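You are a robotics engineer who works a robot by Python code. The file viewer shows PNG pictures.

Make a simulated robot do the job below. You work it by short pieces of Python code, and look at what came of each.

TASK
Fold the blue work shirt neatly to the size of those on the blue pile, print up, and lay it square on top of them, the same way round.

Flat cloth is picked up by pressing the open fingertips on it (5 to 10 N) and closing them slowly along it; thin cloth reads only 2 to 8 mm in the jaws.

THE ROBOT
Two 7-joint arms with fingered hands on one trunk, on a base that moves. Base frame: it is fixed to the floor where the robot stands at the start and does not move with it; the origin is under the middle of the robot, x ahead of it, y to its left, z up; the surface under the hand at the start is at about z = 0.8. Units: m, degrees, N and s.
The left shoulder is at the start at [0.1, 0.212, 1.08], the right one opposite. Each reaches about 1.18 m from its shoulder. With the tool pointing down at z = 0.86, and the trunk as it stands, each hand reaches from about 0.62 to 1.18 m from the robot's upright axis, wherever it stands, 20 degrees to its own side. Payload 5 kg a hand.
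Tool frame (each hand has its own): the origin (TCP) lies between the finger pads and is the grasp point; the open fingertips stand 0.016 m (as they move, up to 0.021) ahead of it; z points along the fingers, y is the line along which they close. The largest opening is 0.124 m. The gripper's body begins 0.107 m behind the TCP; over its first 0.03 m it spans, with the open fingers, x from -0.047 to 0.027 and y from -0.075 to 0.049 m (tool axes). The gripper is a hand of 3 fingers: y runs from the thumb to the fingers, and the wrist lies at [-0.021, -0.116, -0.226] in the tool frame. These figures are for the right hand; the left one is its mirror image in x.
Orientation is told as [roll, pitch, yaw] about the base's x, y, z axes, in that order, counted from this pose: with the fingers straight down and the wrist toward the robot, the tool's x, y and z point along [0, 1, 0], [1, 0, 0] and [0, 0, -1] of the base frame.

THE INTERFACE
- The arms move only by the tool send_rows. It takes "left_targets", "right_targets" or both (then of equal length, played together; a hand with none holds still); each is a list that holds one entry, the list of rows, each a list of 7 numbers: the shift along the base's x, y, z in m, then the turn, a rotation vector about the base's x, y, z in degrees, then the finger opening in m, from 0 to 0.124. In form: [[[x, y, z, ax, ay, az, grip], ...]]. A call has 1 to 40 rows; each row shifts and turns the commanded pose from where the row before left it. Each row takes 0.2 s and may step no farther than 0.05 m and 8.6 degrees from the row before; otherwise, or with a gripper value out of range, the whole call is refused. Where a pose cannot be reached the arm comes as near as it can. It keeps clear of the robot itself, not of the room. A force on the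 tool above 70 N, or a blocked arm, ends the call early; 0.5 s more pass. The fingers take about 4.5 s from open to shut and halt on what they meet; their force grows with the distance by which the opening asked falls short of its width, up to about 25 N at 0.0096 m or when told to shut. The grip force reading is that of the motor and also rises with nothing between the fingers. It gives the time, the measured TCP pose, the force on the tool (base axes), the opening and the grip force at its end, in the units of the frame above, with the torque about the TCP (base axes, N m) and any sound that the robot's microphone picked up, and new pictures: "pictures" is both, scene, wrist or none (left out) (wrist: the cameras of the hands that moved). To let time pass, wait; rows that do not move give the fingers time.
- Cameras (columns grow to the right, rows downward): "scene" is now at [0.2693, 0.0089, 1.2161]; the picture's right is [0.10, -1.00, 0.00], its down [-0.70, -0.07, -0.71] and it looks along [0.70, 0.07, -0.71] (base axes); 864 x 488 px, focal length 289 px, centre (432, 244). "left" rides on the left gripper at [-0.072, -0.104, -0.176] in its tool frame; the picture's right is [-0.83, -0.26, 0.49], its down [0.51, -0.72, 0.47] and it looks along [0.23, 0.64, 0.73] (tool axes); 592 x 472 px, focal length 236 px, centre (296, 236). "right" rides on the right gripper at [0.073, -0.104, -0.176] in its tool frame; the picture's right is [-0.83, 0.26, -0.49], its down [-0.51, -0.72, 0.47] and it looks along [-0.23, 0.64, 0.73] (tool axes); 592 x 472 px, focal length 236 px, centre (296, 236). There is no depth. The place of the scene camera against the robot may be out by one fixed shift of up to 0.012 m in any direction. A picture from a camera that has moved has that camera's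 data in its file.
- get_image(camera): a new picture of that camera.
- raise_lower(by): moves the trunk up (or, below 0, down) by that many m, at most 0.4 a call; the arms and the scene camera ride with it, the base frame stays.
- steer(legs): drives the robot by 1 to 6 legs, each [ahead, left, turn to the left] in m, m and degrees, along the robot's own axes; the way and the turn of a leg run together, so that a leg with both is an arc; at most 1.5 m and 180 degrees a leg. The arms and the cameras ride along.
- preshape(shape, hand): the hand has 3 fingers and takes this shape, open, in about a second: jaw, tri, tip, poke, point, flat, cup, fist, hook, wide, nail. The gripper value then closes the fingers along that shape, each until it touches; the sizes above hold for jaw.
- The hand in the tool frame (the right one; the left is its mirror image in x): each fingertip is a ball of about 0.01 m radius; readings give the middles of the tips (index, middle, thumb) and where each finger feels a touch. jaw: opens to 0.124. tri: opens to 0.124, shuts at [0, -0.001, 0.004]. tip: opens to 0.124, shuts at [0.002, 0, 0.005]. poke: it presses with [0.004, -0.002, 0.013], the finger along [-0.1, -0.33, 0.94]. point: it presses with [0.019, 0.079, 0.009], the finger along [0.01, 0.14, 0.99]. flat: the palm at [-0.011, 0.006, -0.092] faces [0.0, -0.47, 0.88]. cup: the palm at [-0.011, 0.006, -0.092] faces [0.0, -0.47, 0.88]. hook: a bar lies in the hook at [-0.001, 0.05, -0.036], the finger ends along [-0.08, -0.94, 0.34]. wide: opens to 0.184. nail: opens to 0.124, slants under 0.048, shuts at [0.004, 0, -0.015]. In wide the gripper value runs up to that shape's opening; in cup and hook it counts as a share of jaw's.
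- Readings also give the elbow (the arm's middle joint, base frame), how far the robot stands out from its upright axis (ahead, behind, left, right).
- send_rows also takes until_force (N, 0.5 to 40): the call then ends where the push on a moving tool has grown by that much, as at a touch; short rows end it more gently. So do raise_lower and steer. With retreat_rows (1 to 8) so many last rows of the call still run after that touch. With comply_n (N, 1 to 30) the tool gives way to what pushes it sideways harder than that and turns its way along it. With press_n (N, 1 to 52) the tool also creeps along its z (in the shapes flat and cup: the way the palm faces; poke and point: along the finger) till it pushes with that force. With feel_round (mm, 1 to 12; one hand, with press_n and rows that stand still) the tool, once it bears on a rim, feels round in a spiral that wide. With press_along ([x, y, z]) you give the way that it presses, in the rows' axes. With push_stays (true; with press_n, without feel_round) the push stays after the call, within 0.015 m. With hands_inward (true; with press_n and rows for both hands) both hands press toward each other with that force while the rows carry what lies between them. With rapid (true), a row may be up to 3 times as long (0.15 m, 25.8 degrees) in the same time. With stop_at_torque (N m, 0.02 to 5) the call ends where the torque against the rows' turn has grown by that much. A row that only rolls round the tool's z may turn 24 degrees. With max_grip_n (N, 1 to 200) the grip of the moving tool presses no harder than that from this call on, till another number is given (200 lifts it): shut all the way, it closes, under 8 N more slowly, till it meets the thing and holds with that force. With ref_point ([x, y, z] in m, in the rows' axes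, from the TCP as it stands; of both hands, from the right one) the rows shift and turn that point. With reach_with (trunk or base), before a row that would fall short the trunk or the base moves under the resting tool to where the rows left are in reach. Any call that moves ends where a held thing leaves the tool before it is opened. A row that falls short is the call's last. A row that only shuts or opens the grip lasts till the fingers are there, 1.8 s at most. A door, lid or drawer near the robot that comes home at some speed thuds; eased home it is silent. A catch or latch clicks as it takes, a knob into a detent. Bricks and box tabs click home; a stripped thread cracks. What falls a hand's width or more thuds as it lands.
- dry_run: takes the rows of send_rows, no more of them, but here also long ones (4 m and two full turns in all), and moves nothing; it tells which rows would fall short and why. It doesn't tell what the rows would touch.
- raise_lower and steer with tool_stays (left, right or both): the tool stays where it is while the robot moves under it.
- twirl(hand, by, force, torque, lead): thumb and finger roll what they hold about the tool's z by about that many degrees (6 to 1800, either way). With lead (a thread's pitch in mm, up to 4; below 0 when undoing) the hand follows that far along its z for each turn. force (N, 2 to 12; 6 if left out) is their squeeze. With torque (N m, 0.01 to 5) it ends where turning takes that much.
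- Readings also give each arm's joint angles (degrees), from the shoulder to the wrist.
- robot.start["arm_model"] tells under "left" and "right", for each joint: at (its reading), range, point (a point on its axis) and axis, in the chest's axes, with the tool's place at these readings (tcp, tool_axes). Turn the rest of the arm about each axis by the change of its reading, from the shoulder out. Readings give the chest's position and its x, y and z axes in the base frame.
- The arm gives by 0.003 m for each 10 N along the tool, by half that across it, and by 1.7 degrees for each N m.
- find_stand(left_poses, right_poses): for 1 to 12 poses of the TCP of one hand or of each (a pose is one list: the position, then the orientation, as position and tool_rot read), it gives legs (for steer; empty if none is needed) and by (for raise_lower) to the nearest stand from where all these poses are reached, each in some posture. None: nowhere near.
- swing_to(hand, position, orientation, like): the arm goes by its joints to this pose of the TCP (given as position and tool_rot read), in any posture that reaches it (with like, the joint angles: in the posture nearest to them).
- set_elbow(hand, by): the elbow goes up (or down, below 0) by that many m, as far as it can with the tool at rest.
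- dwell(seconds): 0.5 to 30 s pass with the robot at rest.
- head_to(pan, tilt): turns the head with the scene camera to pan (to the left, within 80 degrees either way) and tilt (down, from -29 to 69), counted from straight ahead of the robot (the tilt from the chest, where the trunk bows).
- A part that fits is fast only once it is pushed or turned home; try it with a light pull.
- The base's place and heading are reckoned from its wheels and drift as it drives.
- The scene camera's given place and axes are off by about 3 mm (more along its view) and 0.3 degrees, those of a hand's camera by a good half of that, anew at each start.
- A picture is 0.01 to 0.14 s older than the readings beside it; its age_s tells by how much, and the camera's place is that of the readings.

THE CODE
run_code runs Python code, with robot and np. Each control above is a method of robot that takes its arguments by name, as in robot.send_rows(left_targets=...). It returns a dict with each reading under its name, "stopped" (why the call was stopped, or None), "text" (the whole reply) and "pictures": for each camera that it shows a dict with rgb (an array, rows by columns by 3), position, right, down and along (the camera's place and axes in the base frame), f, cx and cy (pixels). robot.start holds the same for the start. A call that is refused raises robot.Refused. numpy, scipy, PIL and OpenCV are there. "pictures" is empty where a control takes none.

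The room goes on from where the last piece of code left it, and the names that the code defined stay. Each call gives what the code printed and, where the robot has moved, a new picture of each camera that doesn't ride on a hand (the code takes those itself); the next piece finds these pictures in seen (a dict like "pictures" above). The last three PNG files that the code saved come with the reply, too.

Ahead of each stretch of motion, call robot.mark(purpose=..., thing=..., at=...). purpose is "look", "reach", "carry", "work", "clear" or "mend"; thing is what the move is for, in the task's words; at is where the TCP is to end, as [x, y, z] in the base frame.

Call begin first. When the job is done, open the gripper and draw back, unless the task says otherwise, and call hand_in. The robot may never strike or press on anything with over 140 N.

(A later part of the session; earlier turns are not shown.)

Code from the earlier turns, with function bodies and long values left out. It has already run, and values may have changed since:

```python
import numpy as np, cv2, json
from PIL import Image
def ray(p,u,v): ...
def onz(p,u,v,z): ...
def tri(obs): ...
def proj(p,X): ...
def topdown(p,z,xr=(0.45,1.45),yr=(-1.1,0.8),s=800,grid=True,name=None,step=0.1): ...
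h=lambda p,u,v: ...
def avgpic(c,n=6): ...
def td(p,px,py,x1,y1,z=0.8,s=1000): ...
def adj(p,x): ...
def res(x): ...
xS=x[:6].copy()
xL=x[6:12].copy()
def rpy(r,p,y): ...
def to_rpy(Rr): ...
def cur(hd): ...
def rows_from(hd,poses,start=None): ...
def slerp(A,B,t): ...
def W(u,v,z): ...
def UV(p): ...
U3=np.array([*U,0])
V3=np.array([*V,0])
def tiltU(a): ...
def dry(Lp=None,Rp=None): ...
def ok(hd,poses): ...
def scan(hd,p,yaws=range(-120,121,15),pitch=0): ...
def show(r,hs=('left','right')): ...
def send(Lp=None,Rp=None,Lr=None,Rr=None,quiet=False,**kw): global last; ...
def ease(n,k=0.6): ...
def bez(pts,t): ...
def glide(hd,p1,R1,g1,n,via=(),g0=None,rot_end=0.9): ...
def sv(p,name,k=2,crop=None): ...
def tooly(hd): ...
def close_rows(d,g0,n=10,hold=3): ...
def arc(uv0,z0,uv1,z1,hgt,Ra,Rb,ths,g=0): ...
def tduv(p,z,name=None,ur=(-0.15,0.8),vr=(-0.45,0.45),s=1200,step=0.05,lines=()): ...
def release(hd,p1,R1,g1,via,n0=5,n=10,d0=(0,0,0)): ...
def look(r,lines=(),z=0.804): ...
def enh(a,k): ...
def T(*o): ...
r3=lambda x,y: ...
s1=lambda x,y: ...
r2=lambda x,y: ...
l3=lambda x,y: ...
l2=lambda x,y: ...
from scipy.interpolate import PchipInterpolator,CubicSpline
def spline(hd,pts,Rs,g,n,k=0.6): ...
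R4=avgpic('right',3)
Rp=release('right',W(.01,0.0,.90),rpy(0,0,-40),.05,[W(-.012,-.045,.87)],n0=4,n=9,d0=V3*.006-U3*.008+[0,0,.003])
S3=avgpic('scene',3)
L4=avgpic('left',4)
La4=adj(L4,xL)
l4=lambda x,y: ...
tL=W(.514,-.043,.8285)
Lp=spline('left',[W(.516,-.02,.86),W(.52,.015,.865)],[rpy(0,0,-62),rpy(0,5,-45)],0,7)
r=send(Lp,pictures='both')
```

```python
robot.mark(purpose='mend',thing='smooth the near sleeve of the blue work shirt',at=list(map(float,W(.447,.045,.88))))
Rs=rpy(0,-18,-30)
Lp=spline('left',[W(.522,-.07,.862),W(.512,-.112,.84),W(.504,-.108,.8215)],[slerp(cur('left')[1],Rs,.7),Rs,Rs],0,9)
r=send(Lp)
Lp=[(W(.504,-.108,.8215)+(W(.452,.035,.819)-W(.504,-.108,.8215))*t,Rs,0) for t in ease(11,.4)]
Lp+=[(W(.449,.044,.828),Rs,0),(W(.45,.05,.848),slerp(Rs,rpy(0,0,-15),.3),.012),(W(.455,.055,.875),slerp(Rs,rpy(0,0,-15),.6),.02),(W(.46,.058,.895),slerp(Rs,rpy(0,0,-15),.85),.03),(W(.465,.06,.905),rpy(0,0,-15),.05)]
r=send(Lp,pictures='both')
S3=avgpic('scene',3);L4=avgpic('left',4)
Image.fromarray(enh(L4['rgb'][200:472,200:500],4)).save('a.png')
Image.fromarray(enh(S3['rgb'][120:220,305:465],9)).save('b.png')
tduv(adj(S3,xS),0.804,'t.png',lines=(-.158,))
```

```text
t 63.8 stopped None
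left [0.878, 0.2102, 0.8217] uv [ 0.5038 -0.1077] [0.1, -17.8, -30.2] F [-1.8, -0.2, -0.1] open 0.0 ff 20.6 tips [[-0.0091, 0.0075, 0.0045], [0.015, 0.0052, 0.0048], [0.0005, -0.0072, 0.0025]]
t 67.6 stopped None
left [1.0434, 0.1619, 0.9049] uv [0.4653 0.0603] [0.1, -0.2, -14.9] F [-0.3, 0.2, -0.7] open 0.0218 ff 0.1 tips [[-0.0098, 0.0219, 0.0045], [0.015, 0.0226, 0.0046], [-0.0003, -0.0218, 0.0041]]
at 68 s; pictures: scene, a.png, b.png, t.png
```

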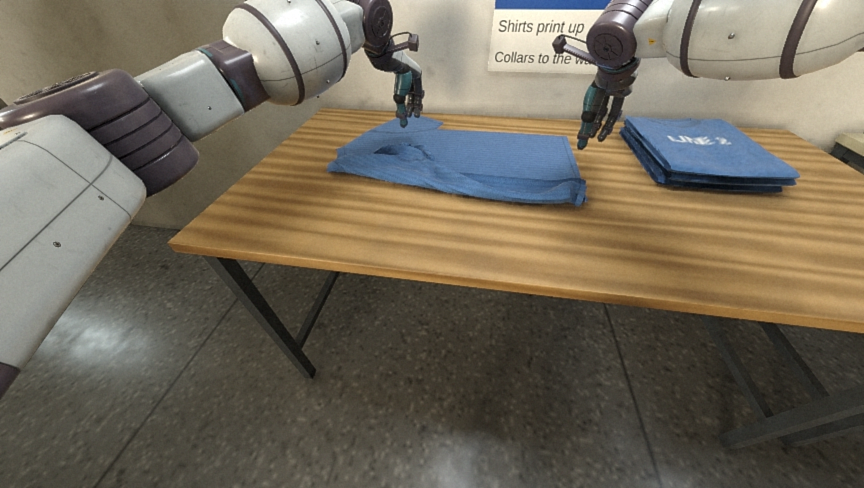

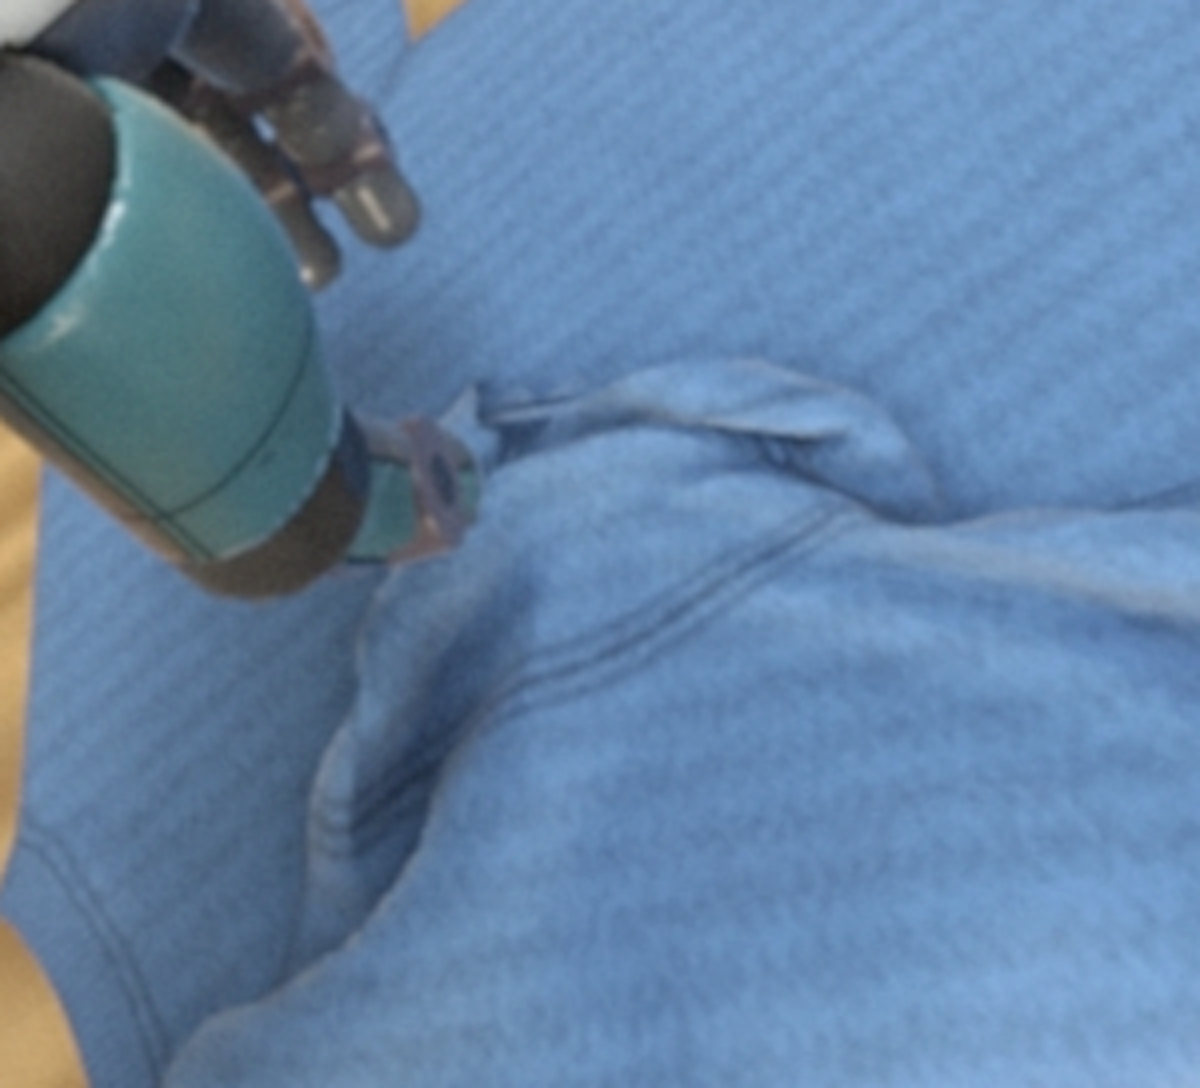

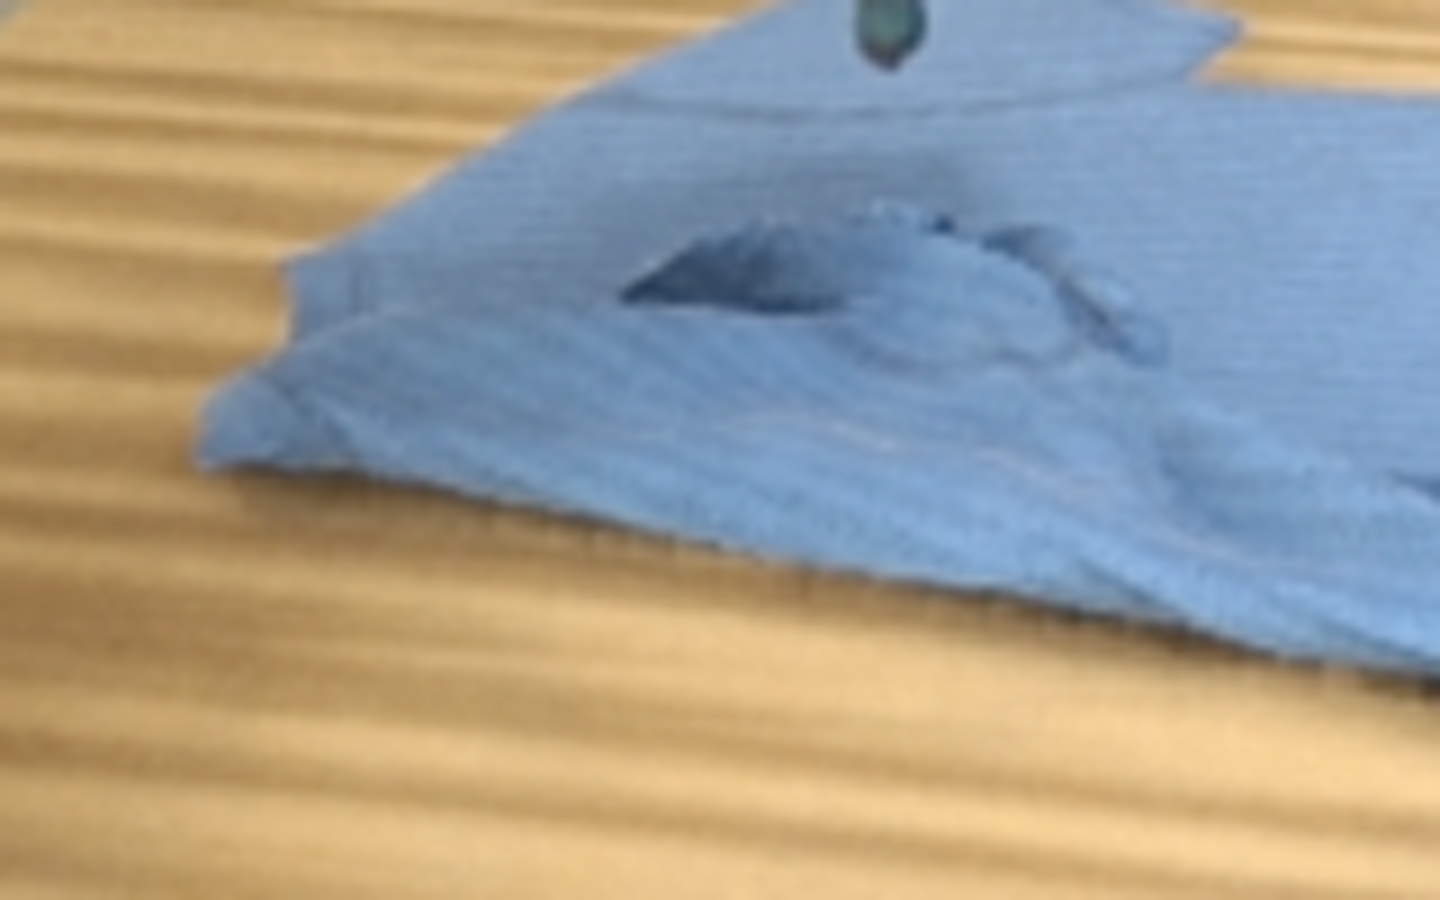

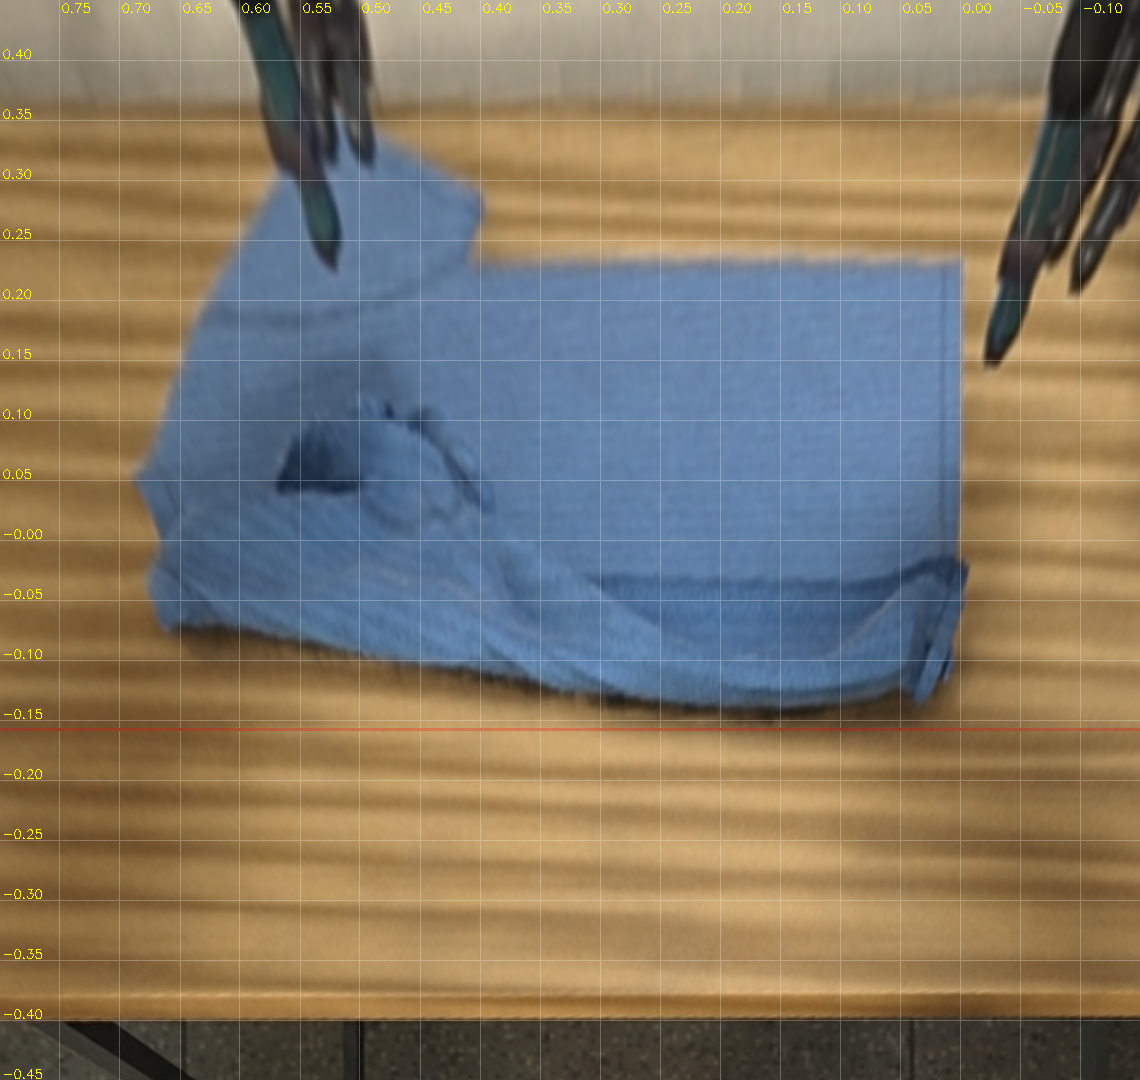

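```python
L4=avgpic('left',8); La4=adj(L4,xL); Sa3=adj(S3,xS)
Image.fromarray(enh(L4['rgb'][270:370,290:450],10)).save('a.png')
a=tduv(La4,0.82,ur=(0.34,0.70),vr=(-0.14,0.16),s=2200,step=0.02)
b=tduv(Sa3,0.82,ur=(0.34,0.70),vr=(-0.14,0.16),s=2200,step=0.02)
Image.fromarray(enh(np.hstack([a,b]),1)).save('b.png')
sv(robot.get_image(camera='right')['pictures']['right'],'r.png')
```

```text
at 68 s; pictures: a.png, b.png, r.png
```

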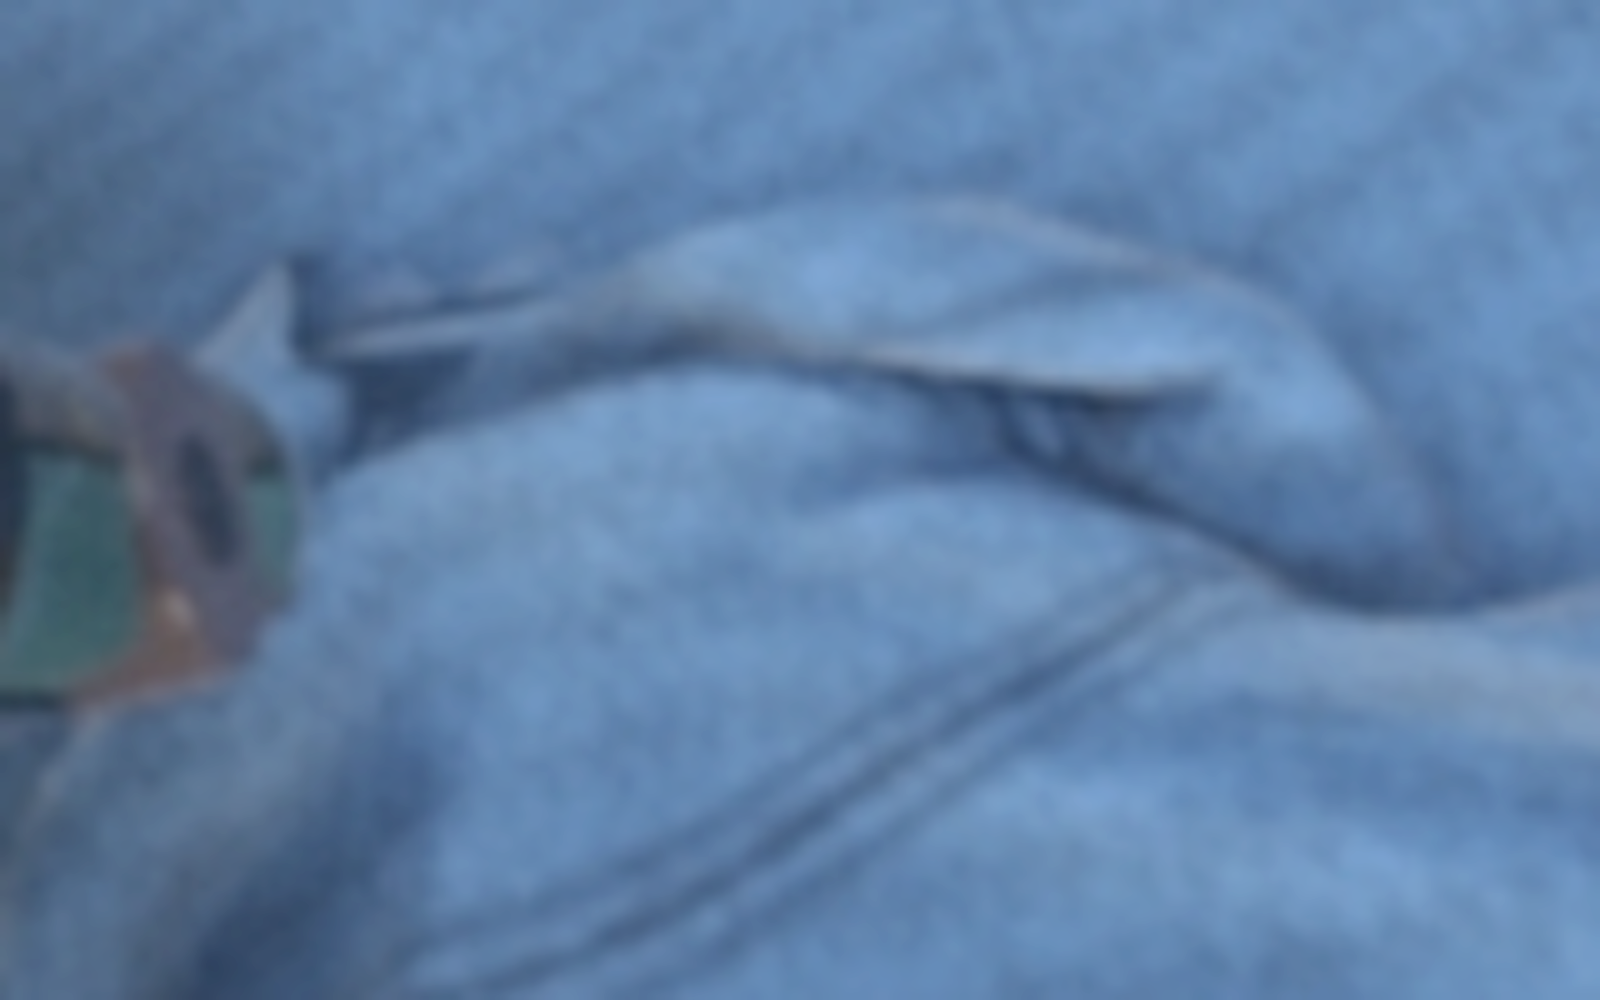

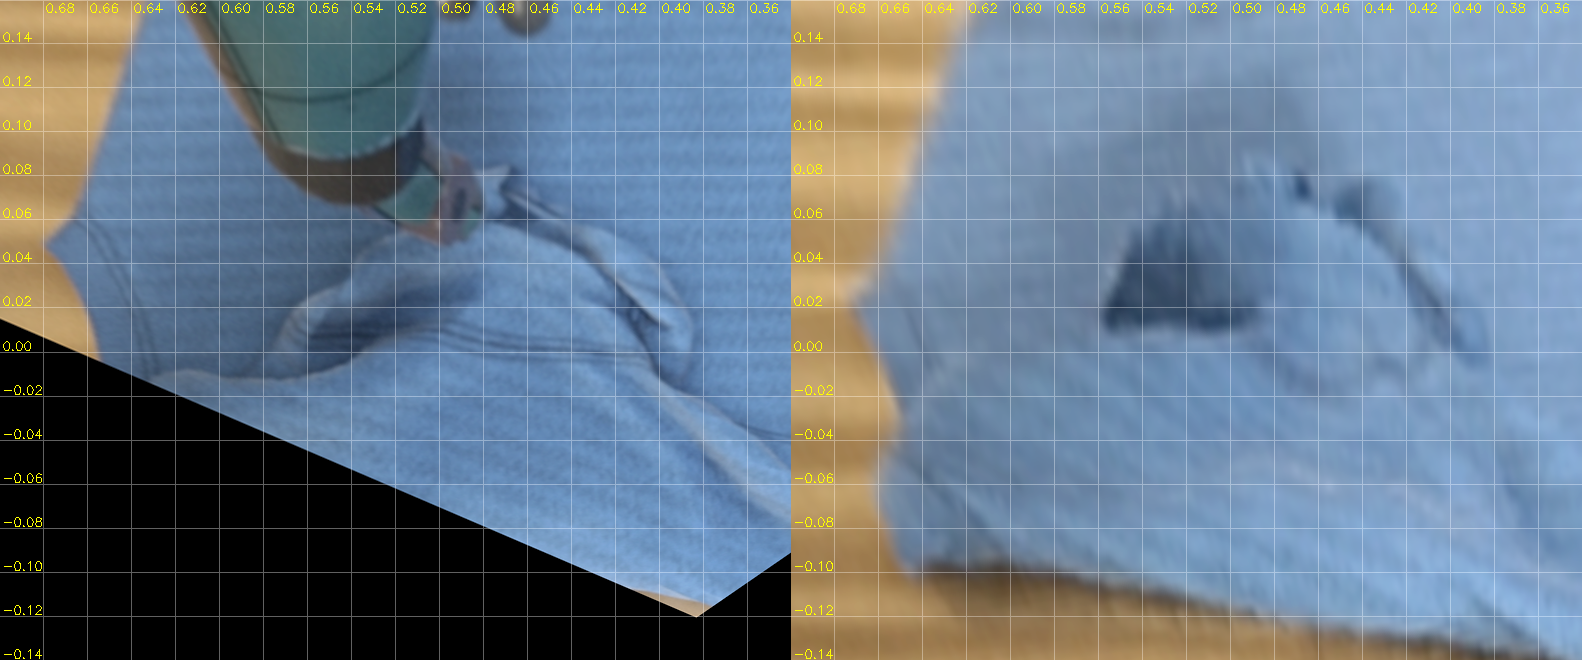

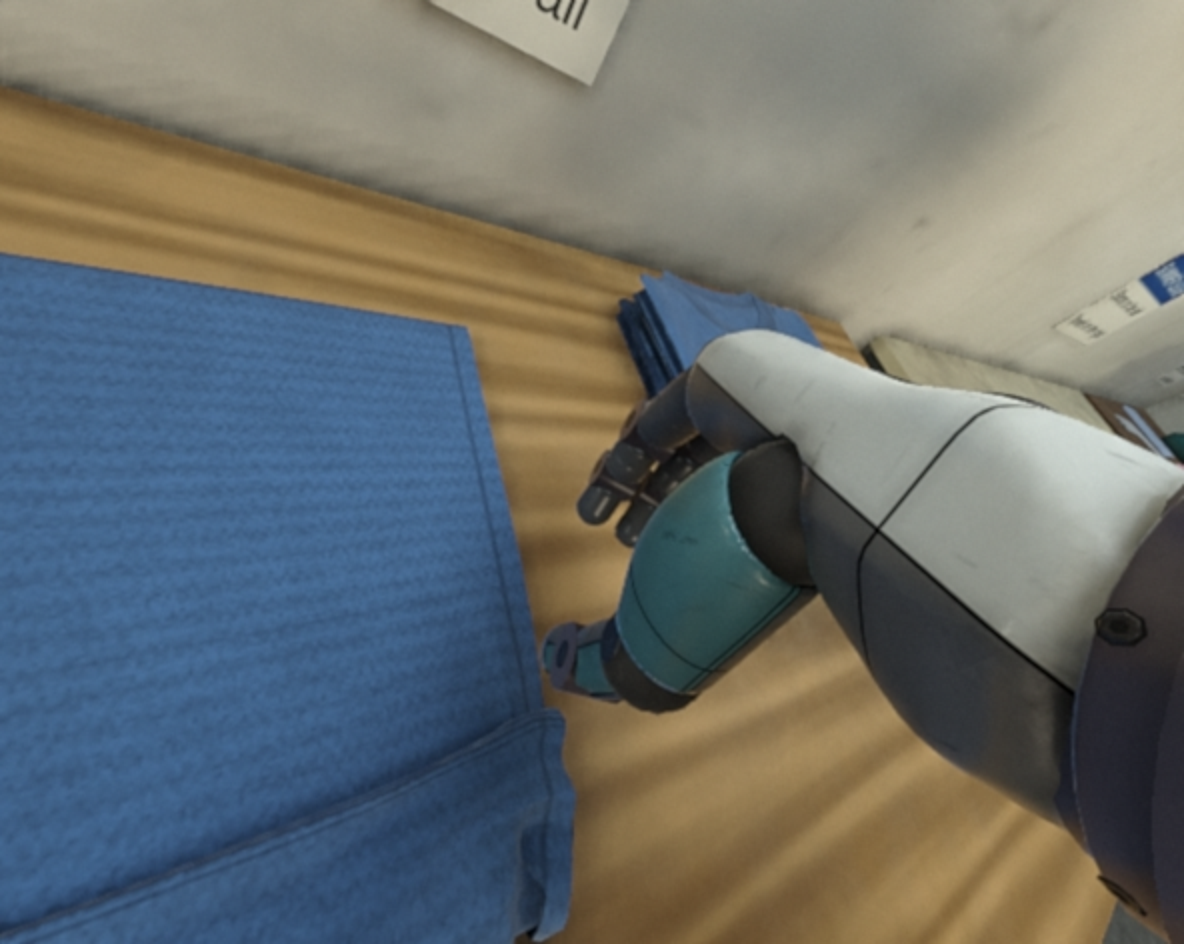

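```python
dy=np.array([-.62,.78])
band=np.array([.458,.062])
c=band+dy*(.014-.028)
tL=W(*c,.8185); tR=W(.045,-.09,.817)
RL=rpy(0,-3,-42)
robot.mark(purpose='mend',thing='take the near sleeve of the blue work shirt to lay it anew',at=list(map(float,tL)))
Lp=glide('left',tL,RL,.036,10,via=[tL+[0,0,.05]],rot_end=.7)
Rp=glide('right',tR,rpy(0,0,-40),.05,10,via=[tR+[0,0,.06]])
r=send(Lp,Rp,pictures='both')
a=r['pictures']['left']['rgb'][200:400,230:450]
r=send(Lr=close_rows(tooly('left')*.014,.036,n=7,hold=4),pictures='both')
Image.fromarray(enh(np.hstack([a,r['pictures']['left']['rgb'][200:400,230:450]]),4)).save('a.png')
Image.fromarray(enh(r['pictures']['scene']['rgb'][110:210,305:465],9)).save('b.png')
```

```text
t 70.5 stopped None
left [1.034, 0.1634, 0.8181] uv [0.4662 0.0508] [0.1, -2.8, -41.9] F [-0.3, 0.3, 0.3] open 0.0373 ff 0.0 tips [[-0.0088, 0.0267, 0.005], [0.0157, 0.0282, 0.0048], [0.0006, -0.029, 0.0028]]
right [0.8685, -0.2482, 0.8179] uv [ 0.0457 -0.0904] [0.2, 0.2, -40.0] F [-0.2, 0.1, 1.4] open 0.0495 ff 0.0 tips [[0.0086, 0.0345, 0.0054], [-0.0164, 0.0347, 0.0057], [-0.0002, -0.0361, 0.0032]]
t 73.1 stopped None
left [1.0443, 0.1543, 0.8185] uv [0.4577 0.0616] [0.2, -2.8, -41.9] F [-0.7, 0.6, 0.0] open 0.0089 ff 25.3 tips [[-0.0081, 0.014, 0.0039], [0.0159, 0.0104, 0.0029], [-0.0013, -0.0062, 0.0005]]
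at 73 s; pictures: scene, a.png, b.png
```

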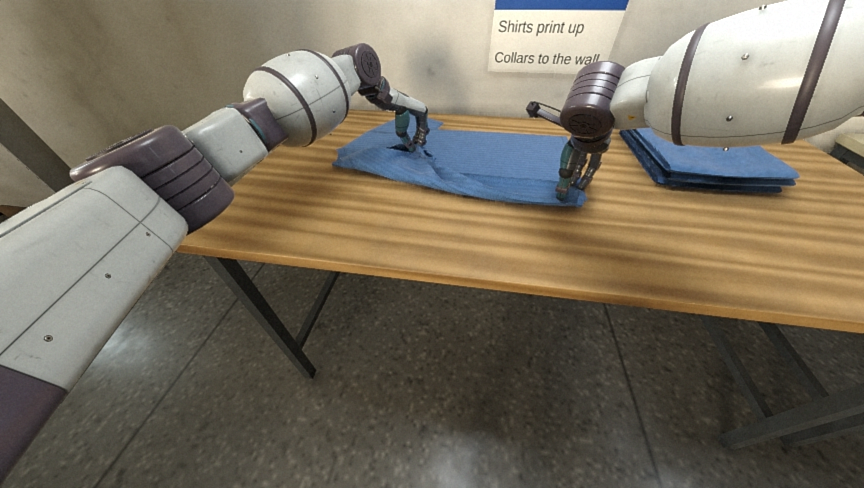

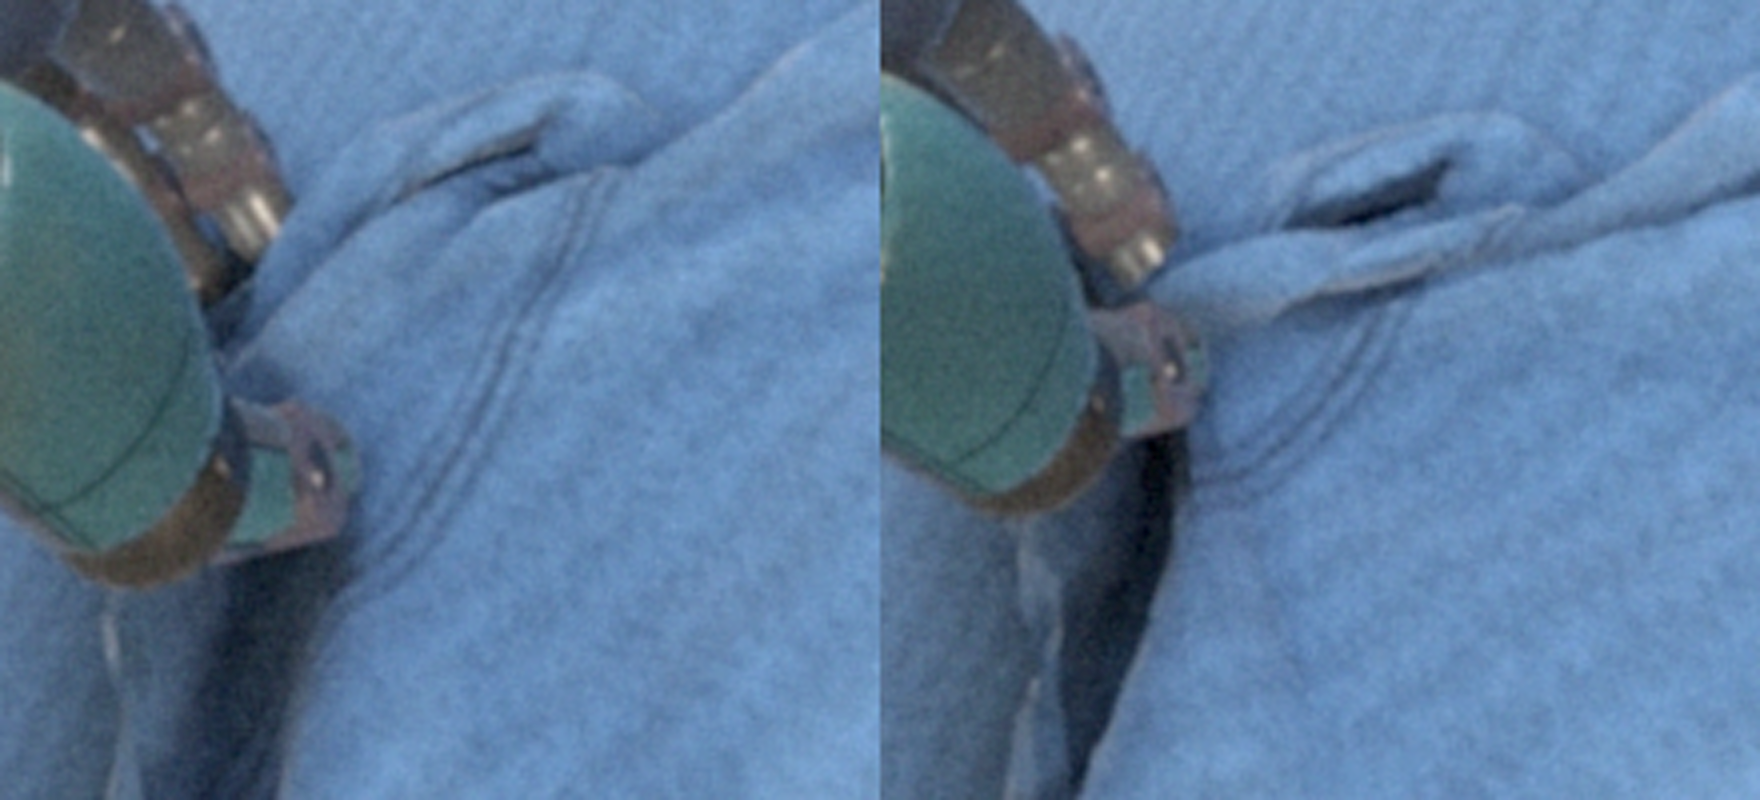

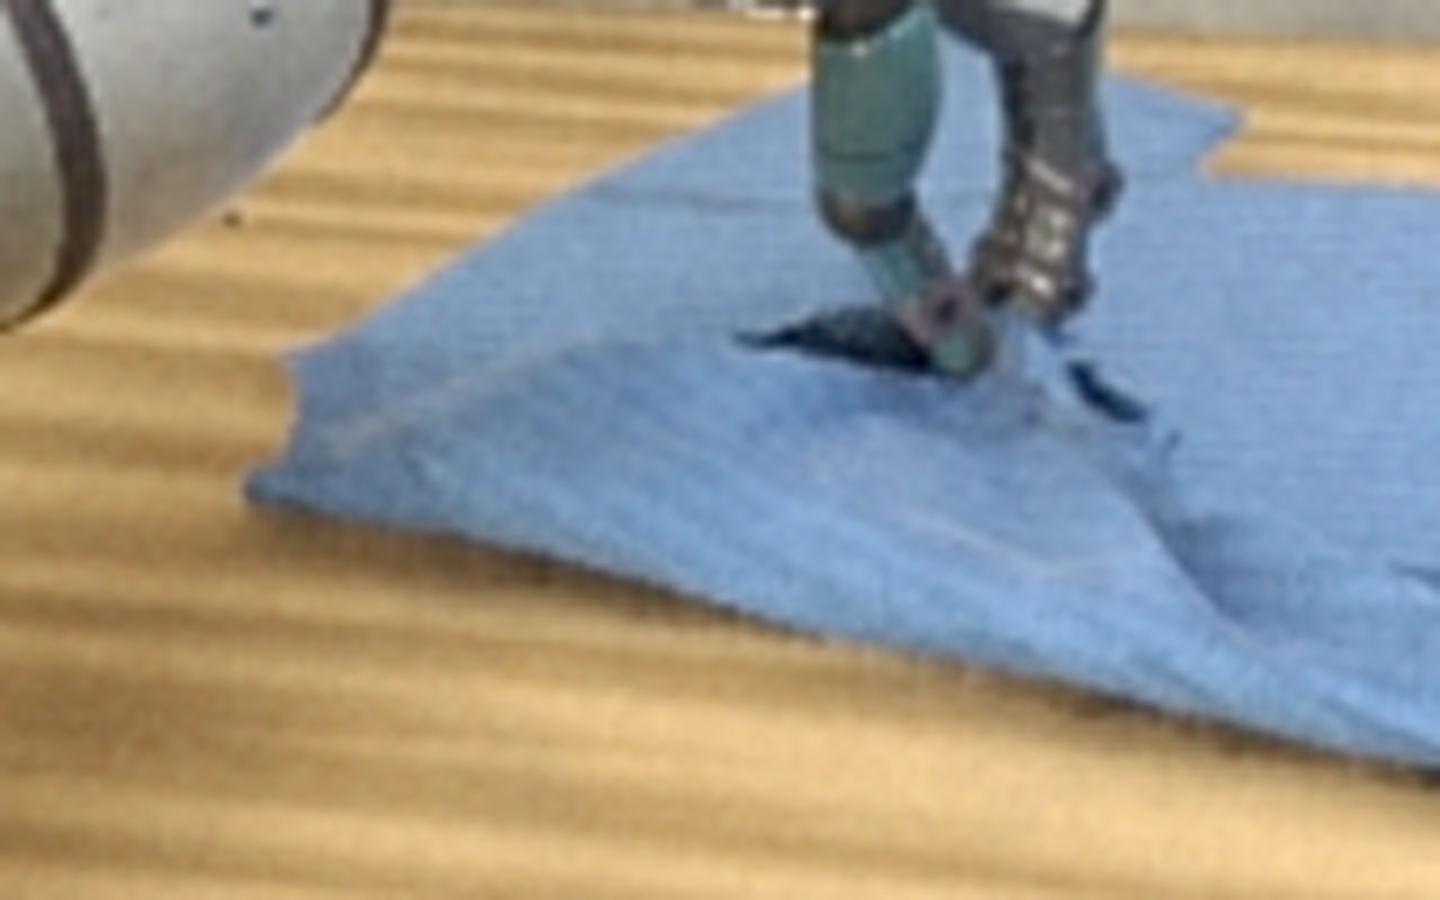

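```python
robot.mark(purpose='mend',thing='roll the near fold of the blue work shirt back out',at=list(map(float,W(.475,-.18,.905))))
Lp=spline('left',[W(.462,.035,.865),W(.468,-.06,.925),W(.475,-.175,.91)],[rpy(0,-3,-38),rpy(0,-8,-28),rpy(0,-12,-18)],0,14)
r=send(Lp,pictures='both')
S3=avgpic('scene',3);L4=avgpic('left',3)
Image.fromarray(enh(L4['rgb'][150:472,200:592],3.5)).save('a.png')
Image.fromarray(enh(S3['rgb'][110:230,290:605],5)).save('b.png')
tduv(adj(S3,xS),0.804,'t.png',lines=(-.158,))
```

```text
t 76.7 stopped None
left [0.8091, 0.1854, 0.909] uv [ 0.475 -0.175] [0.0, -12.1, -18.5] F [-1.2, -0.3, -0.6] open 0.0036 ff 25.3 tips [[-0.0093, 0.0131, 0.005], [0.0155, 0.0083, 0.0028], [-0.0021, -0.0069, 0.0018]]
at 77 s; pictures: scene, a.png, b.png, t.png
```

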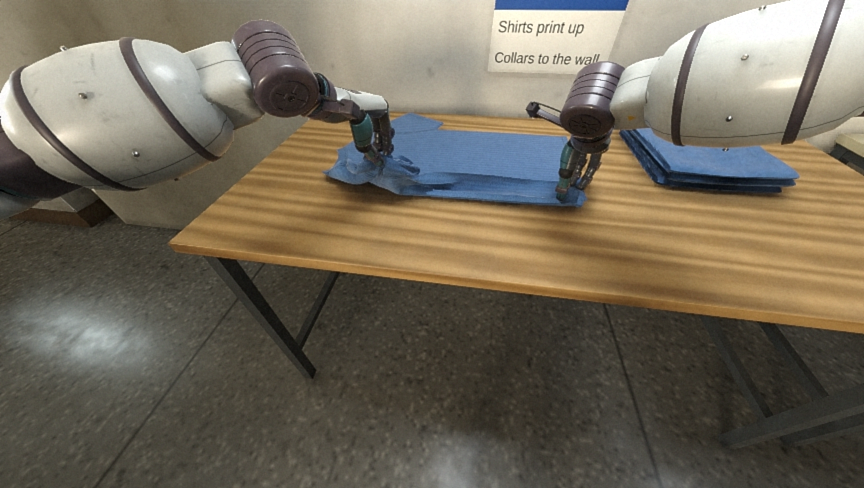

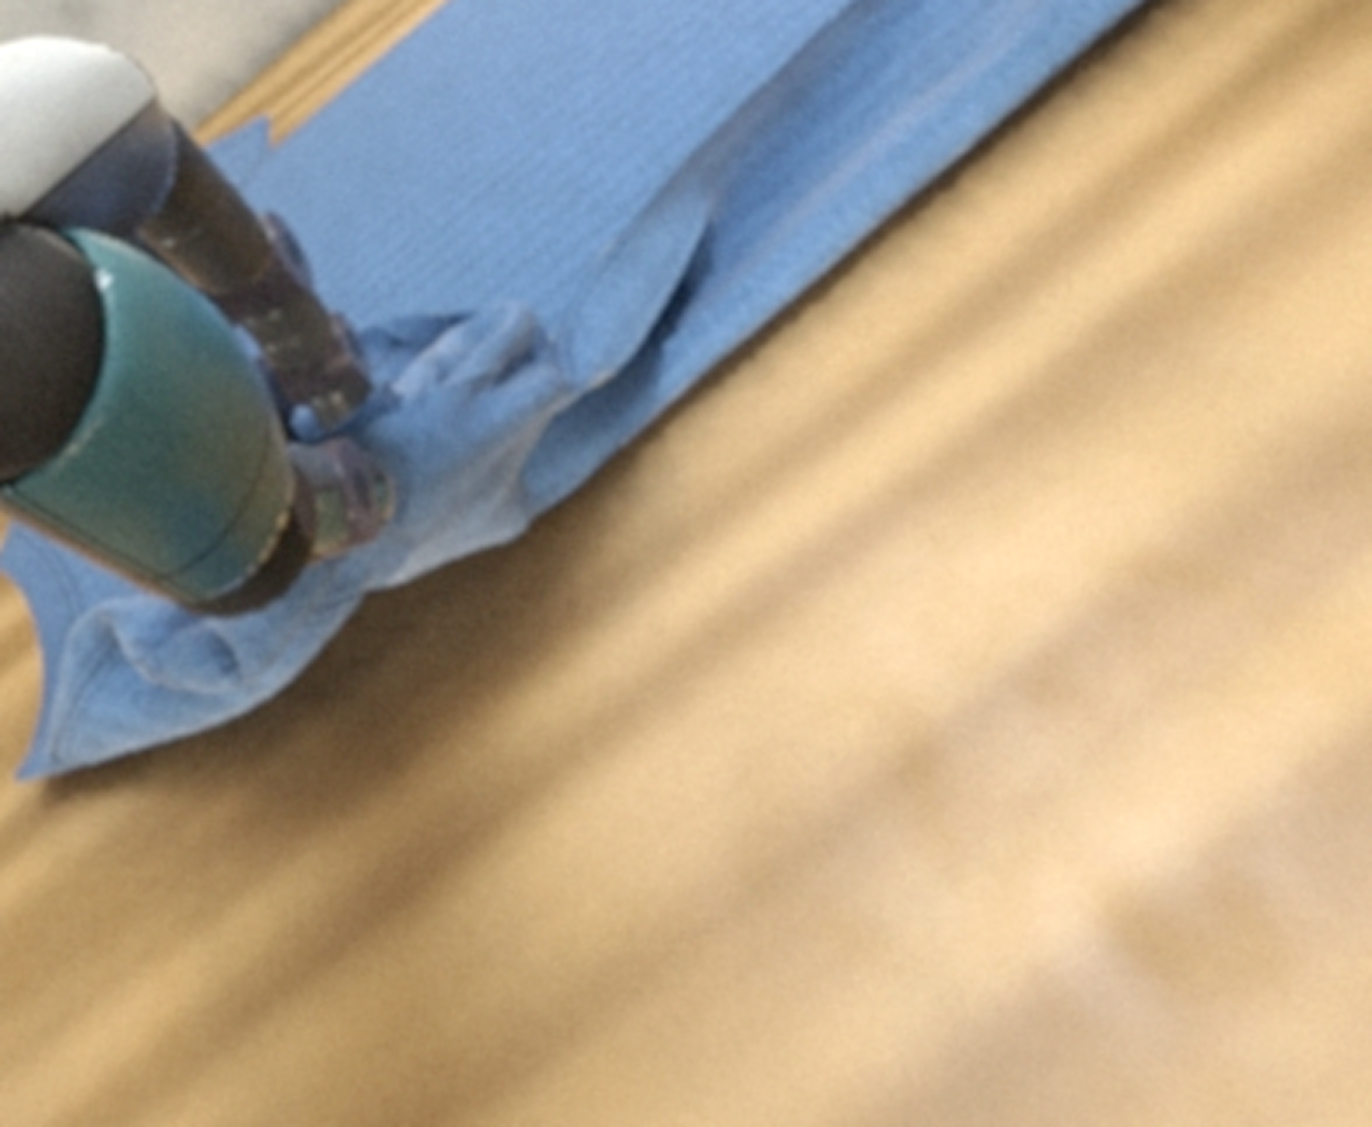

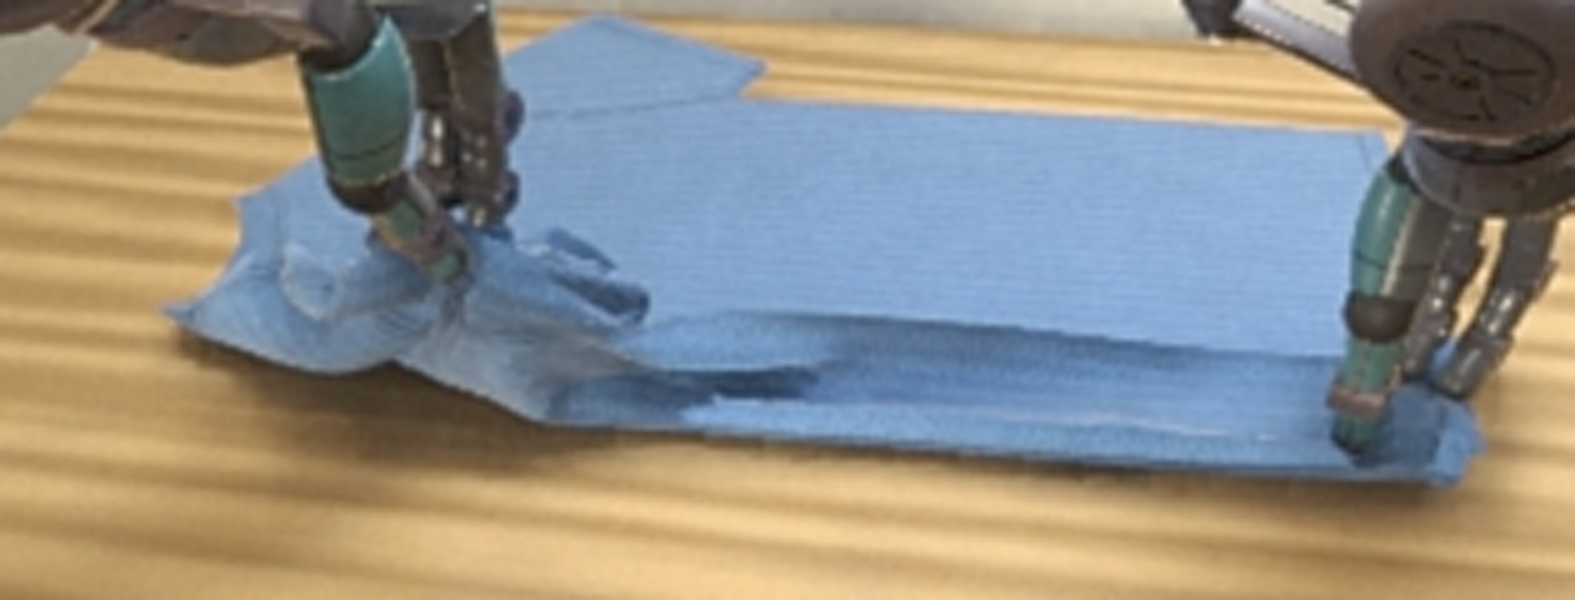

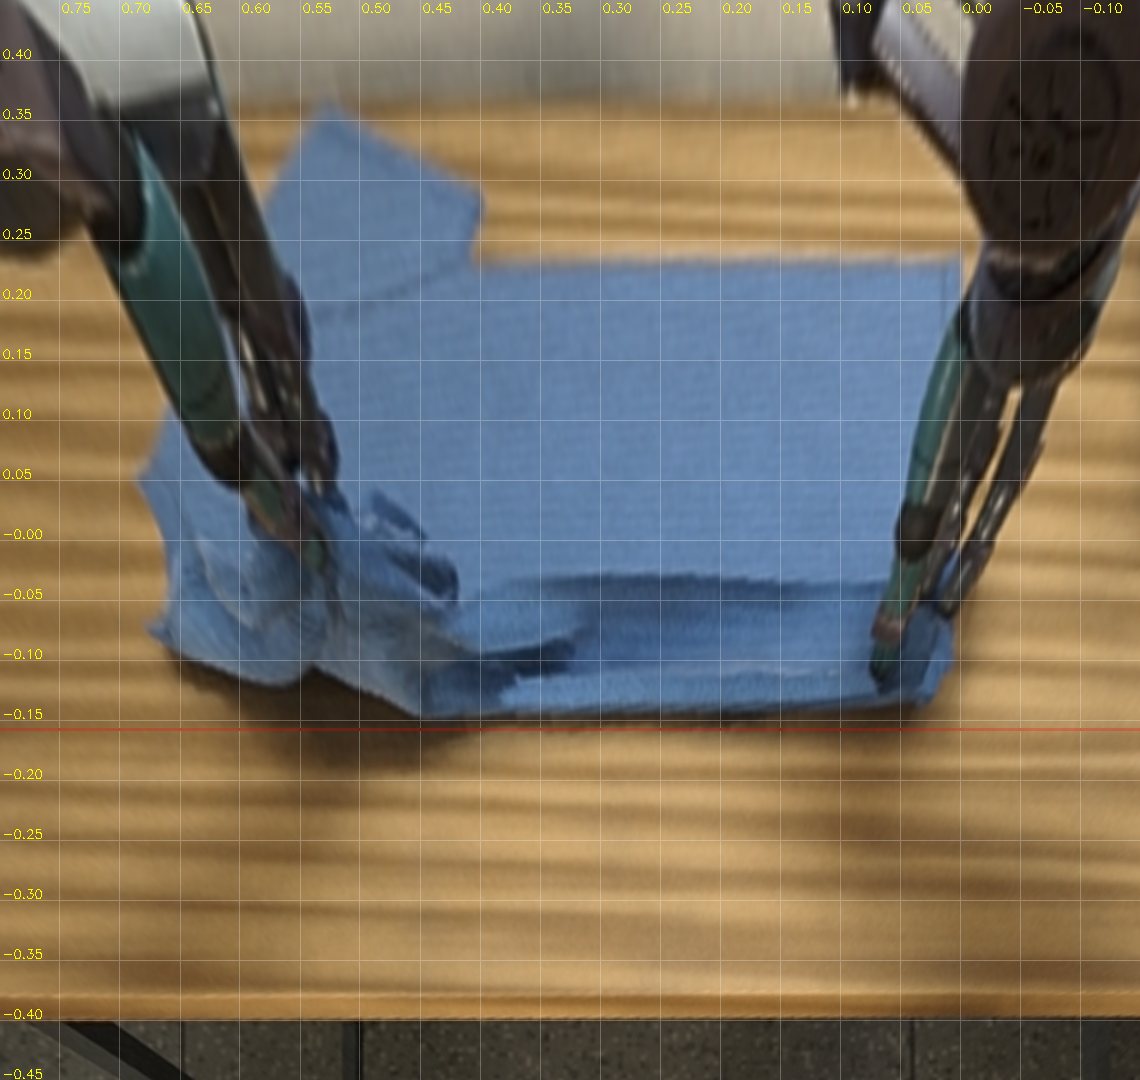

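```python
robot.mark(purpose='mend',thing='set the near sleeve of the blue work shirt down to take its tip',at=list(map(float,W(.48,-.075,.835))))
Lp=spline('left',[W(.482,-.17,.885),W(.482,-.115,.868),W(.48,-.08,.836)],[rpy(0,-8,-18),rpy(0,0,-18),rpy(0,5,-18)],0,10)
r=send(Lp)
Lp=release('left',W(.535,-.04,.905),rpy(0,0,-18),.03,[W(.485,-.075,.885)],n0=4,n=8,d0=[0,0,.004])
r=send(Lp,pictures='both')
S3=avgpic('scene',6);L4=avgpic('left',6)
Image.fromarray(enh(L4['rgb'][220:472,220:500],5)).save('a.png')
Image.fromarray(enh(S3['rgb'][120:220,305:465],9)).save('b.png')
tduv(adj(S3,xS),0.804,'t.png',lines=(-.158,))
```

```text
t 79.5 stopped None
left [0.9046, 0.1851, 0.837] uv [ 0.4803 -0.0797] [-0.2, 4.9, -17.6] F [0.9, 0.6, -0.2] open 0.0036 ff 25.2 tips [[-0.0093, 0.0131, 0.005], [0.0155, 0.0083, 0.0028], [-0.0021, -0.0069, 0.0018]]
t 82.4 stopped None
left [0.9467, 0.2373, 0.9049] uv [ 0.5349 -0.0407] [0.1, 0.2, -18.3] F [0.1, 0.2, -0.5] open 0.0304 ff 0.0 tips [[-0.0084, 0.025, 0.0051], [0.0154, 0.0248, 0.0044], [0.0011, -0.0254, 0.004]]
at 82 s; pictures: scene, a.png, b.png, t.png
```

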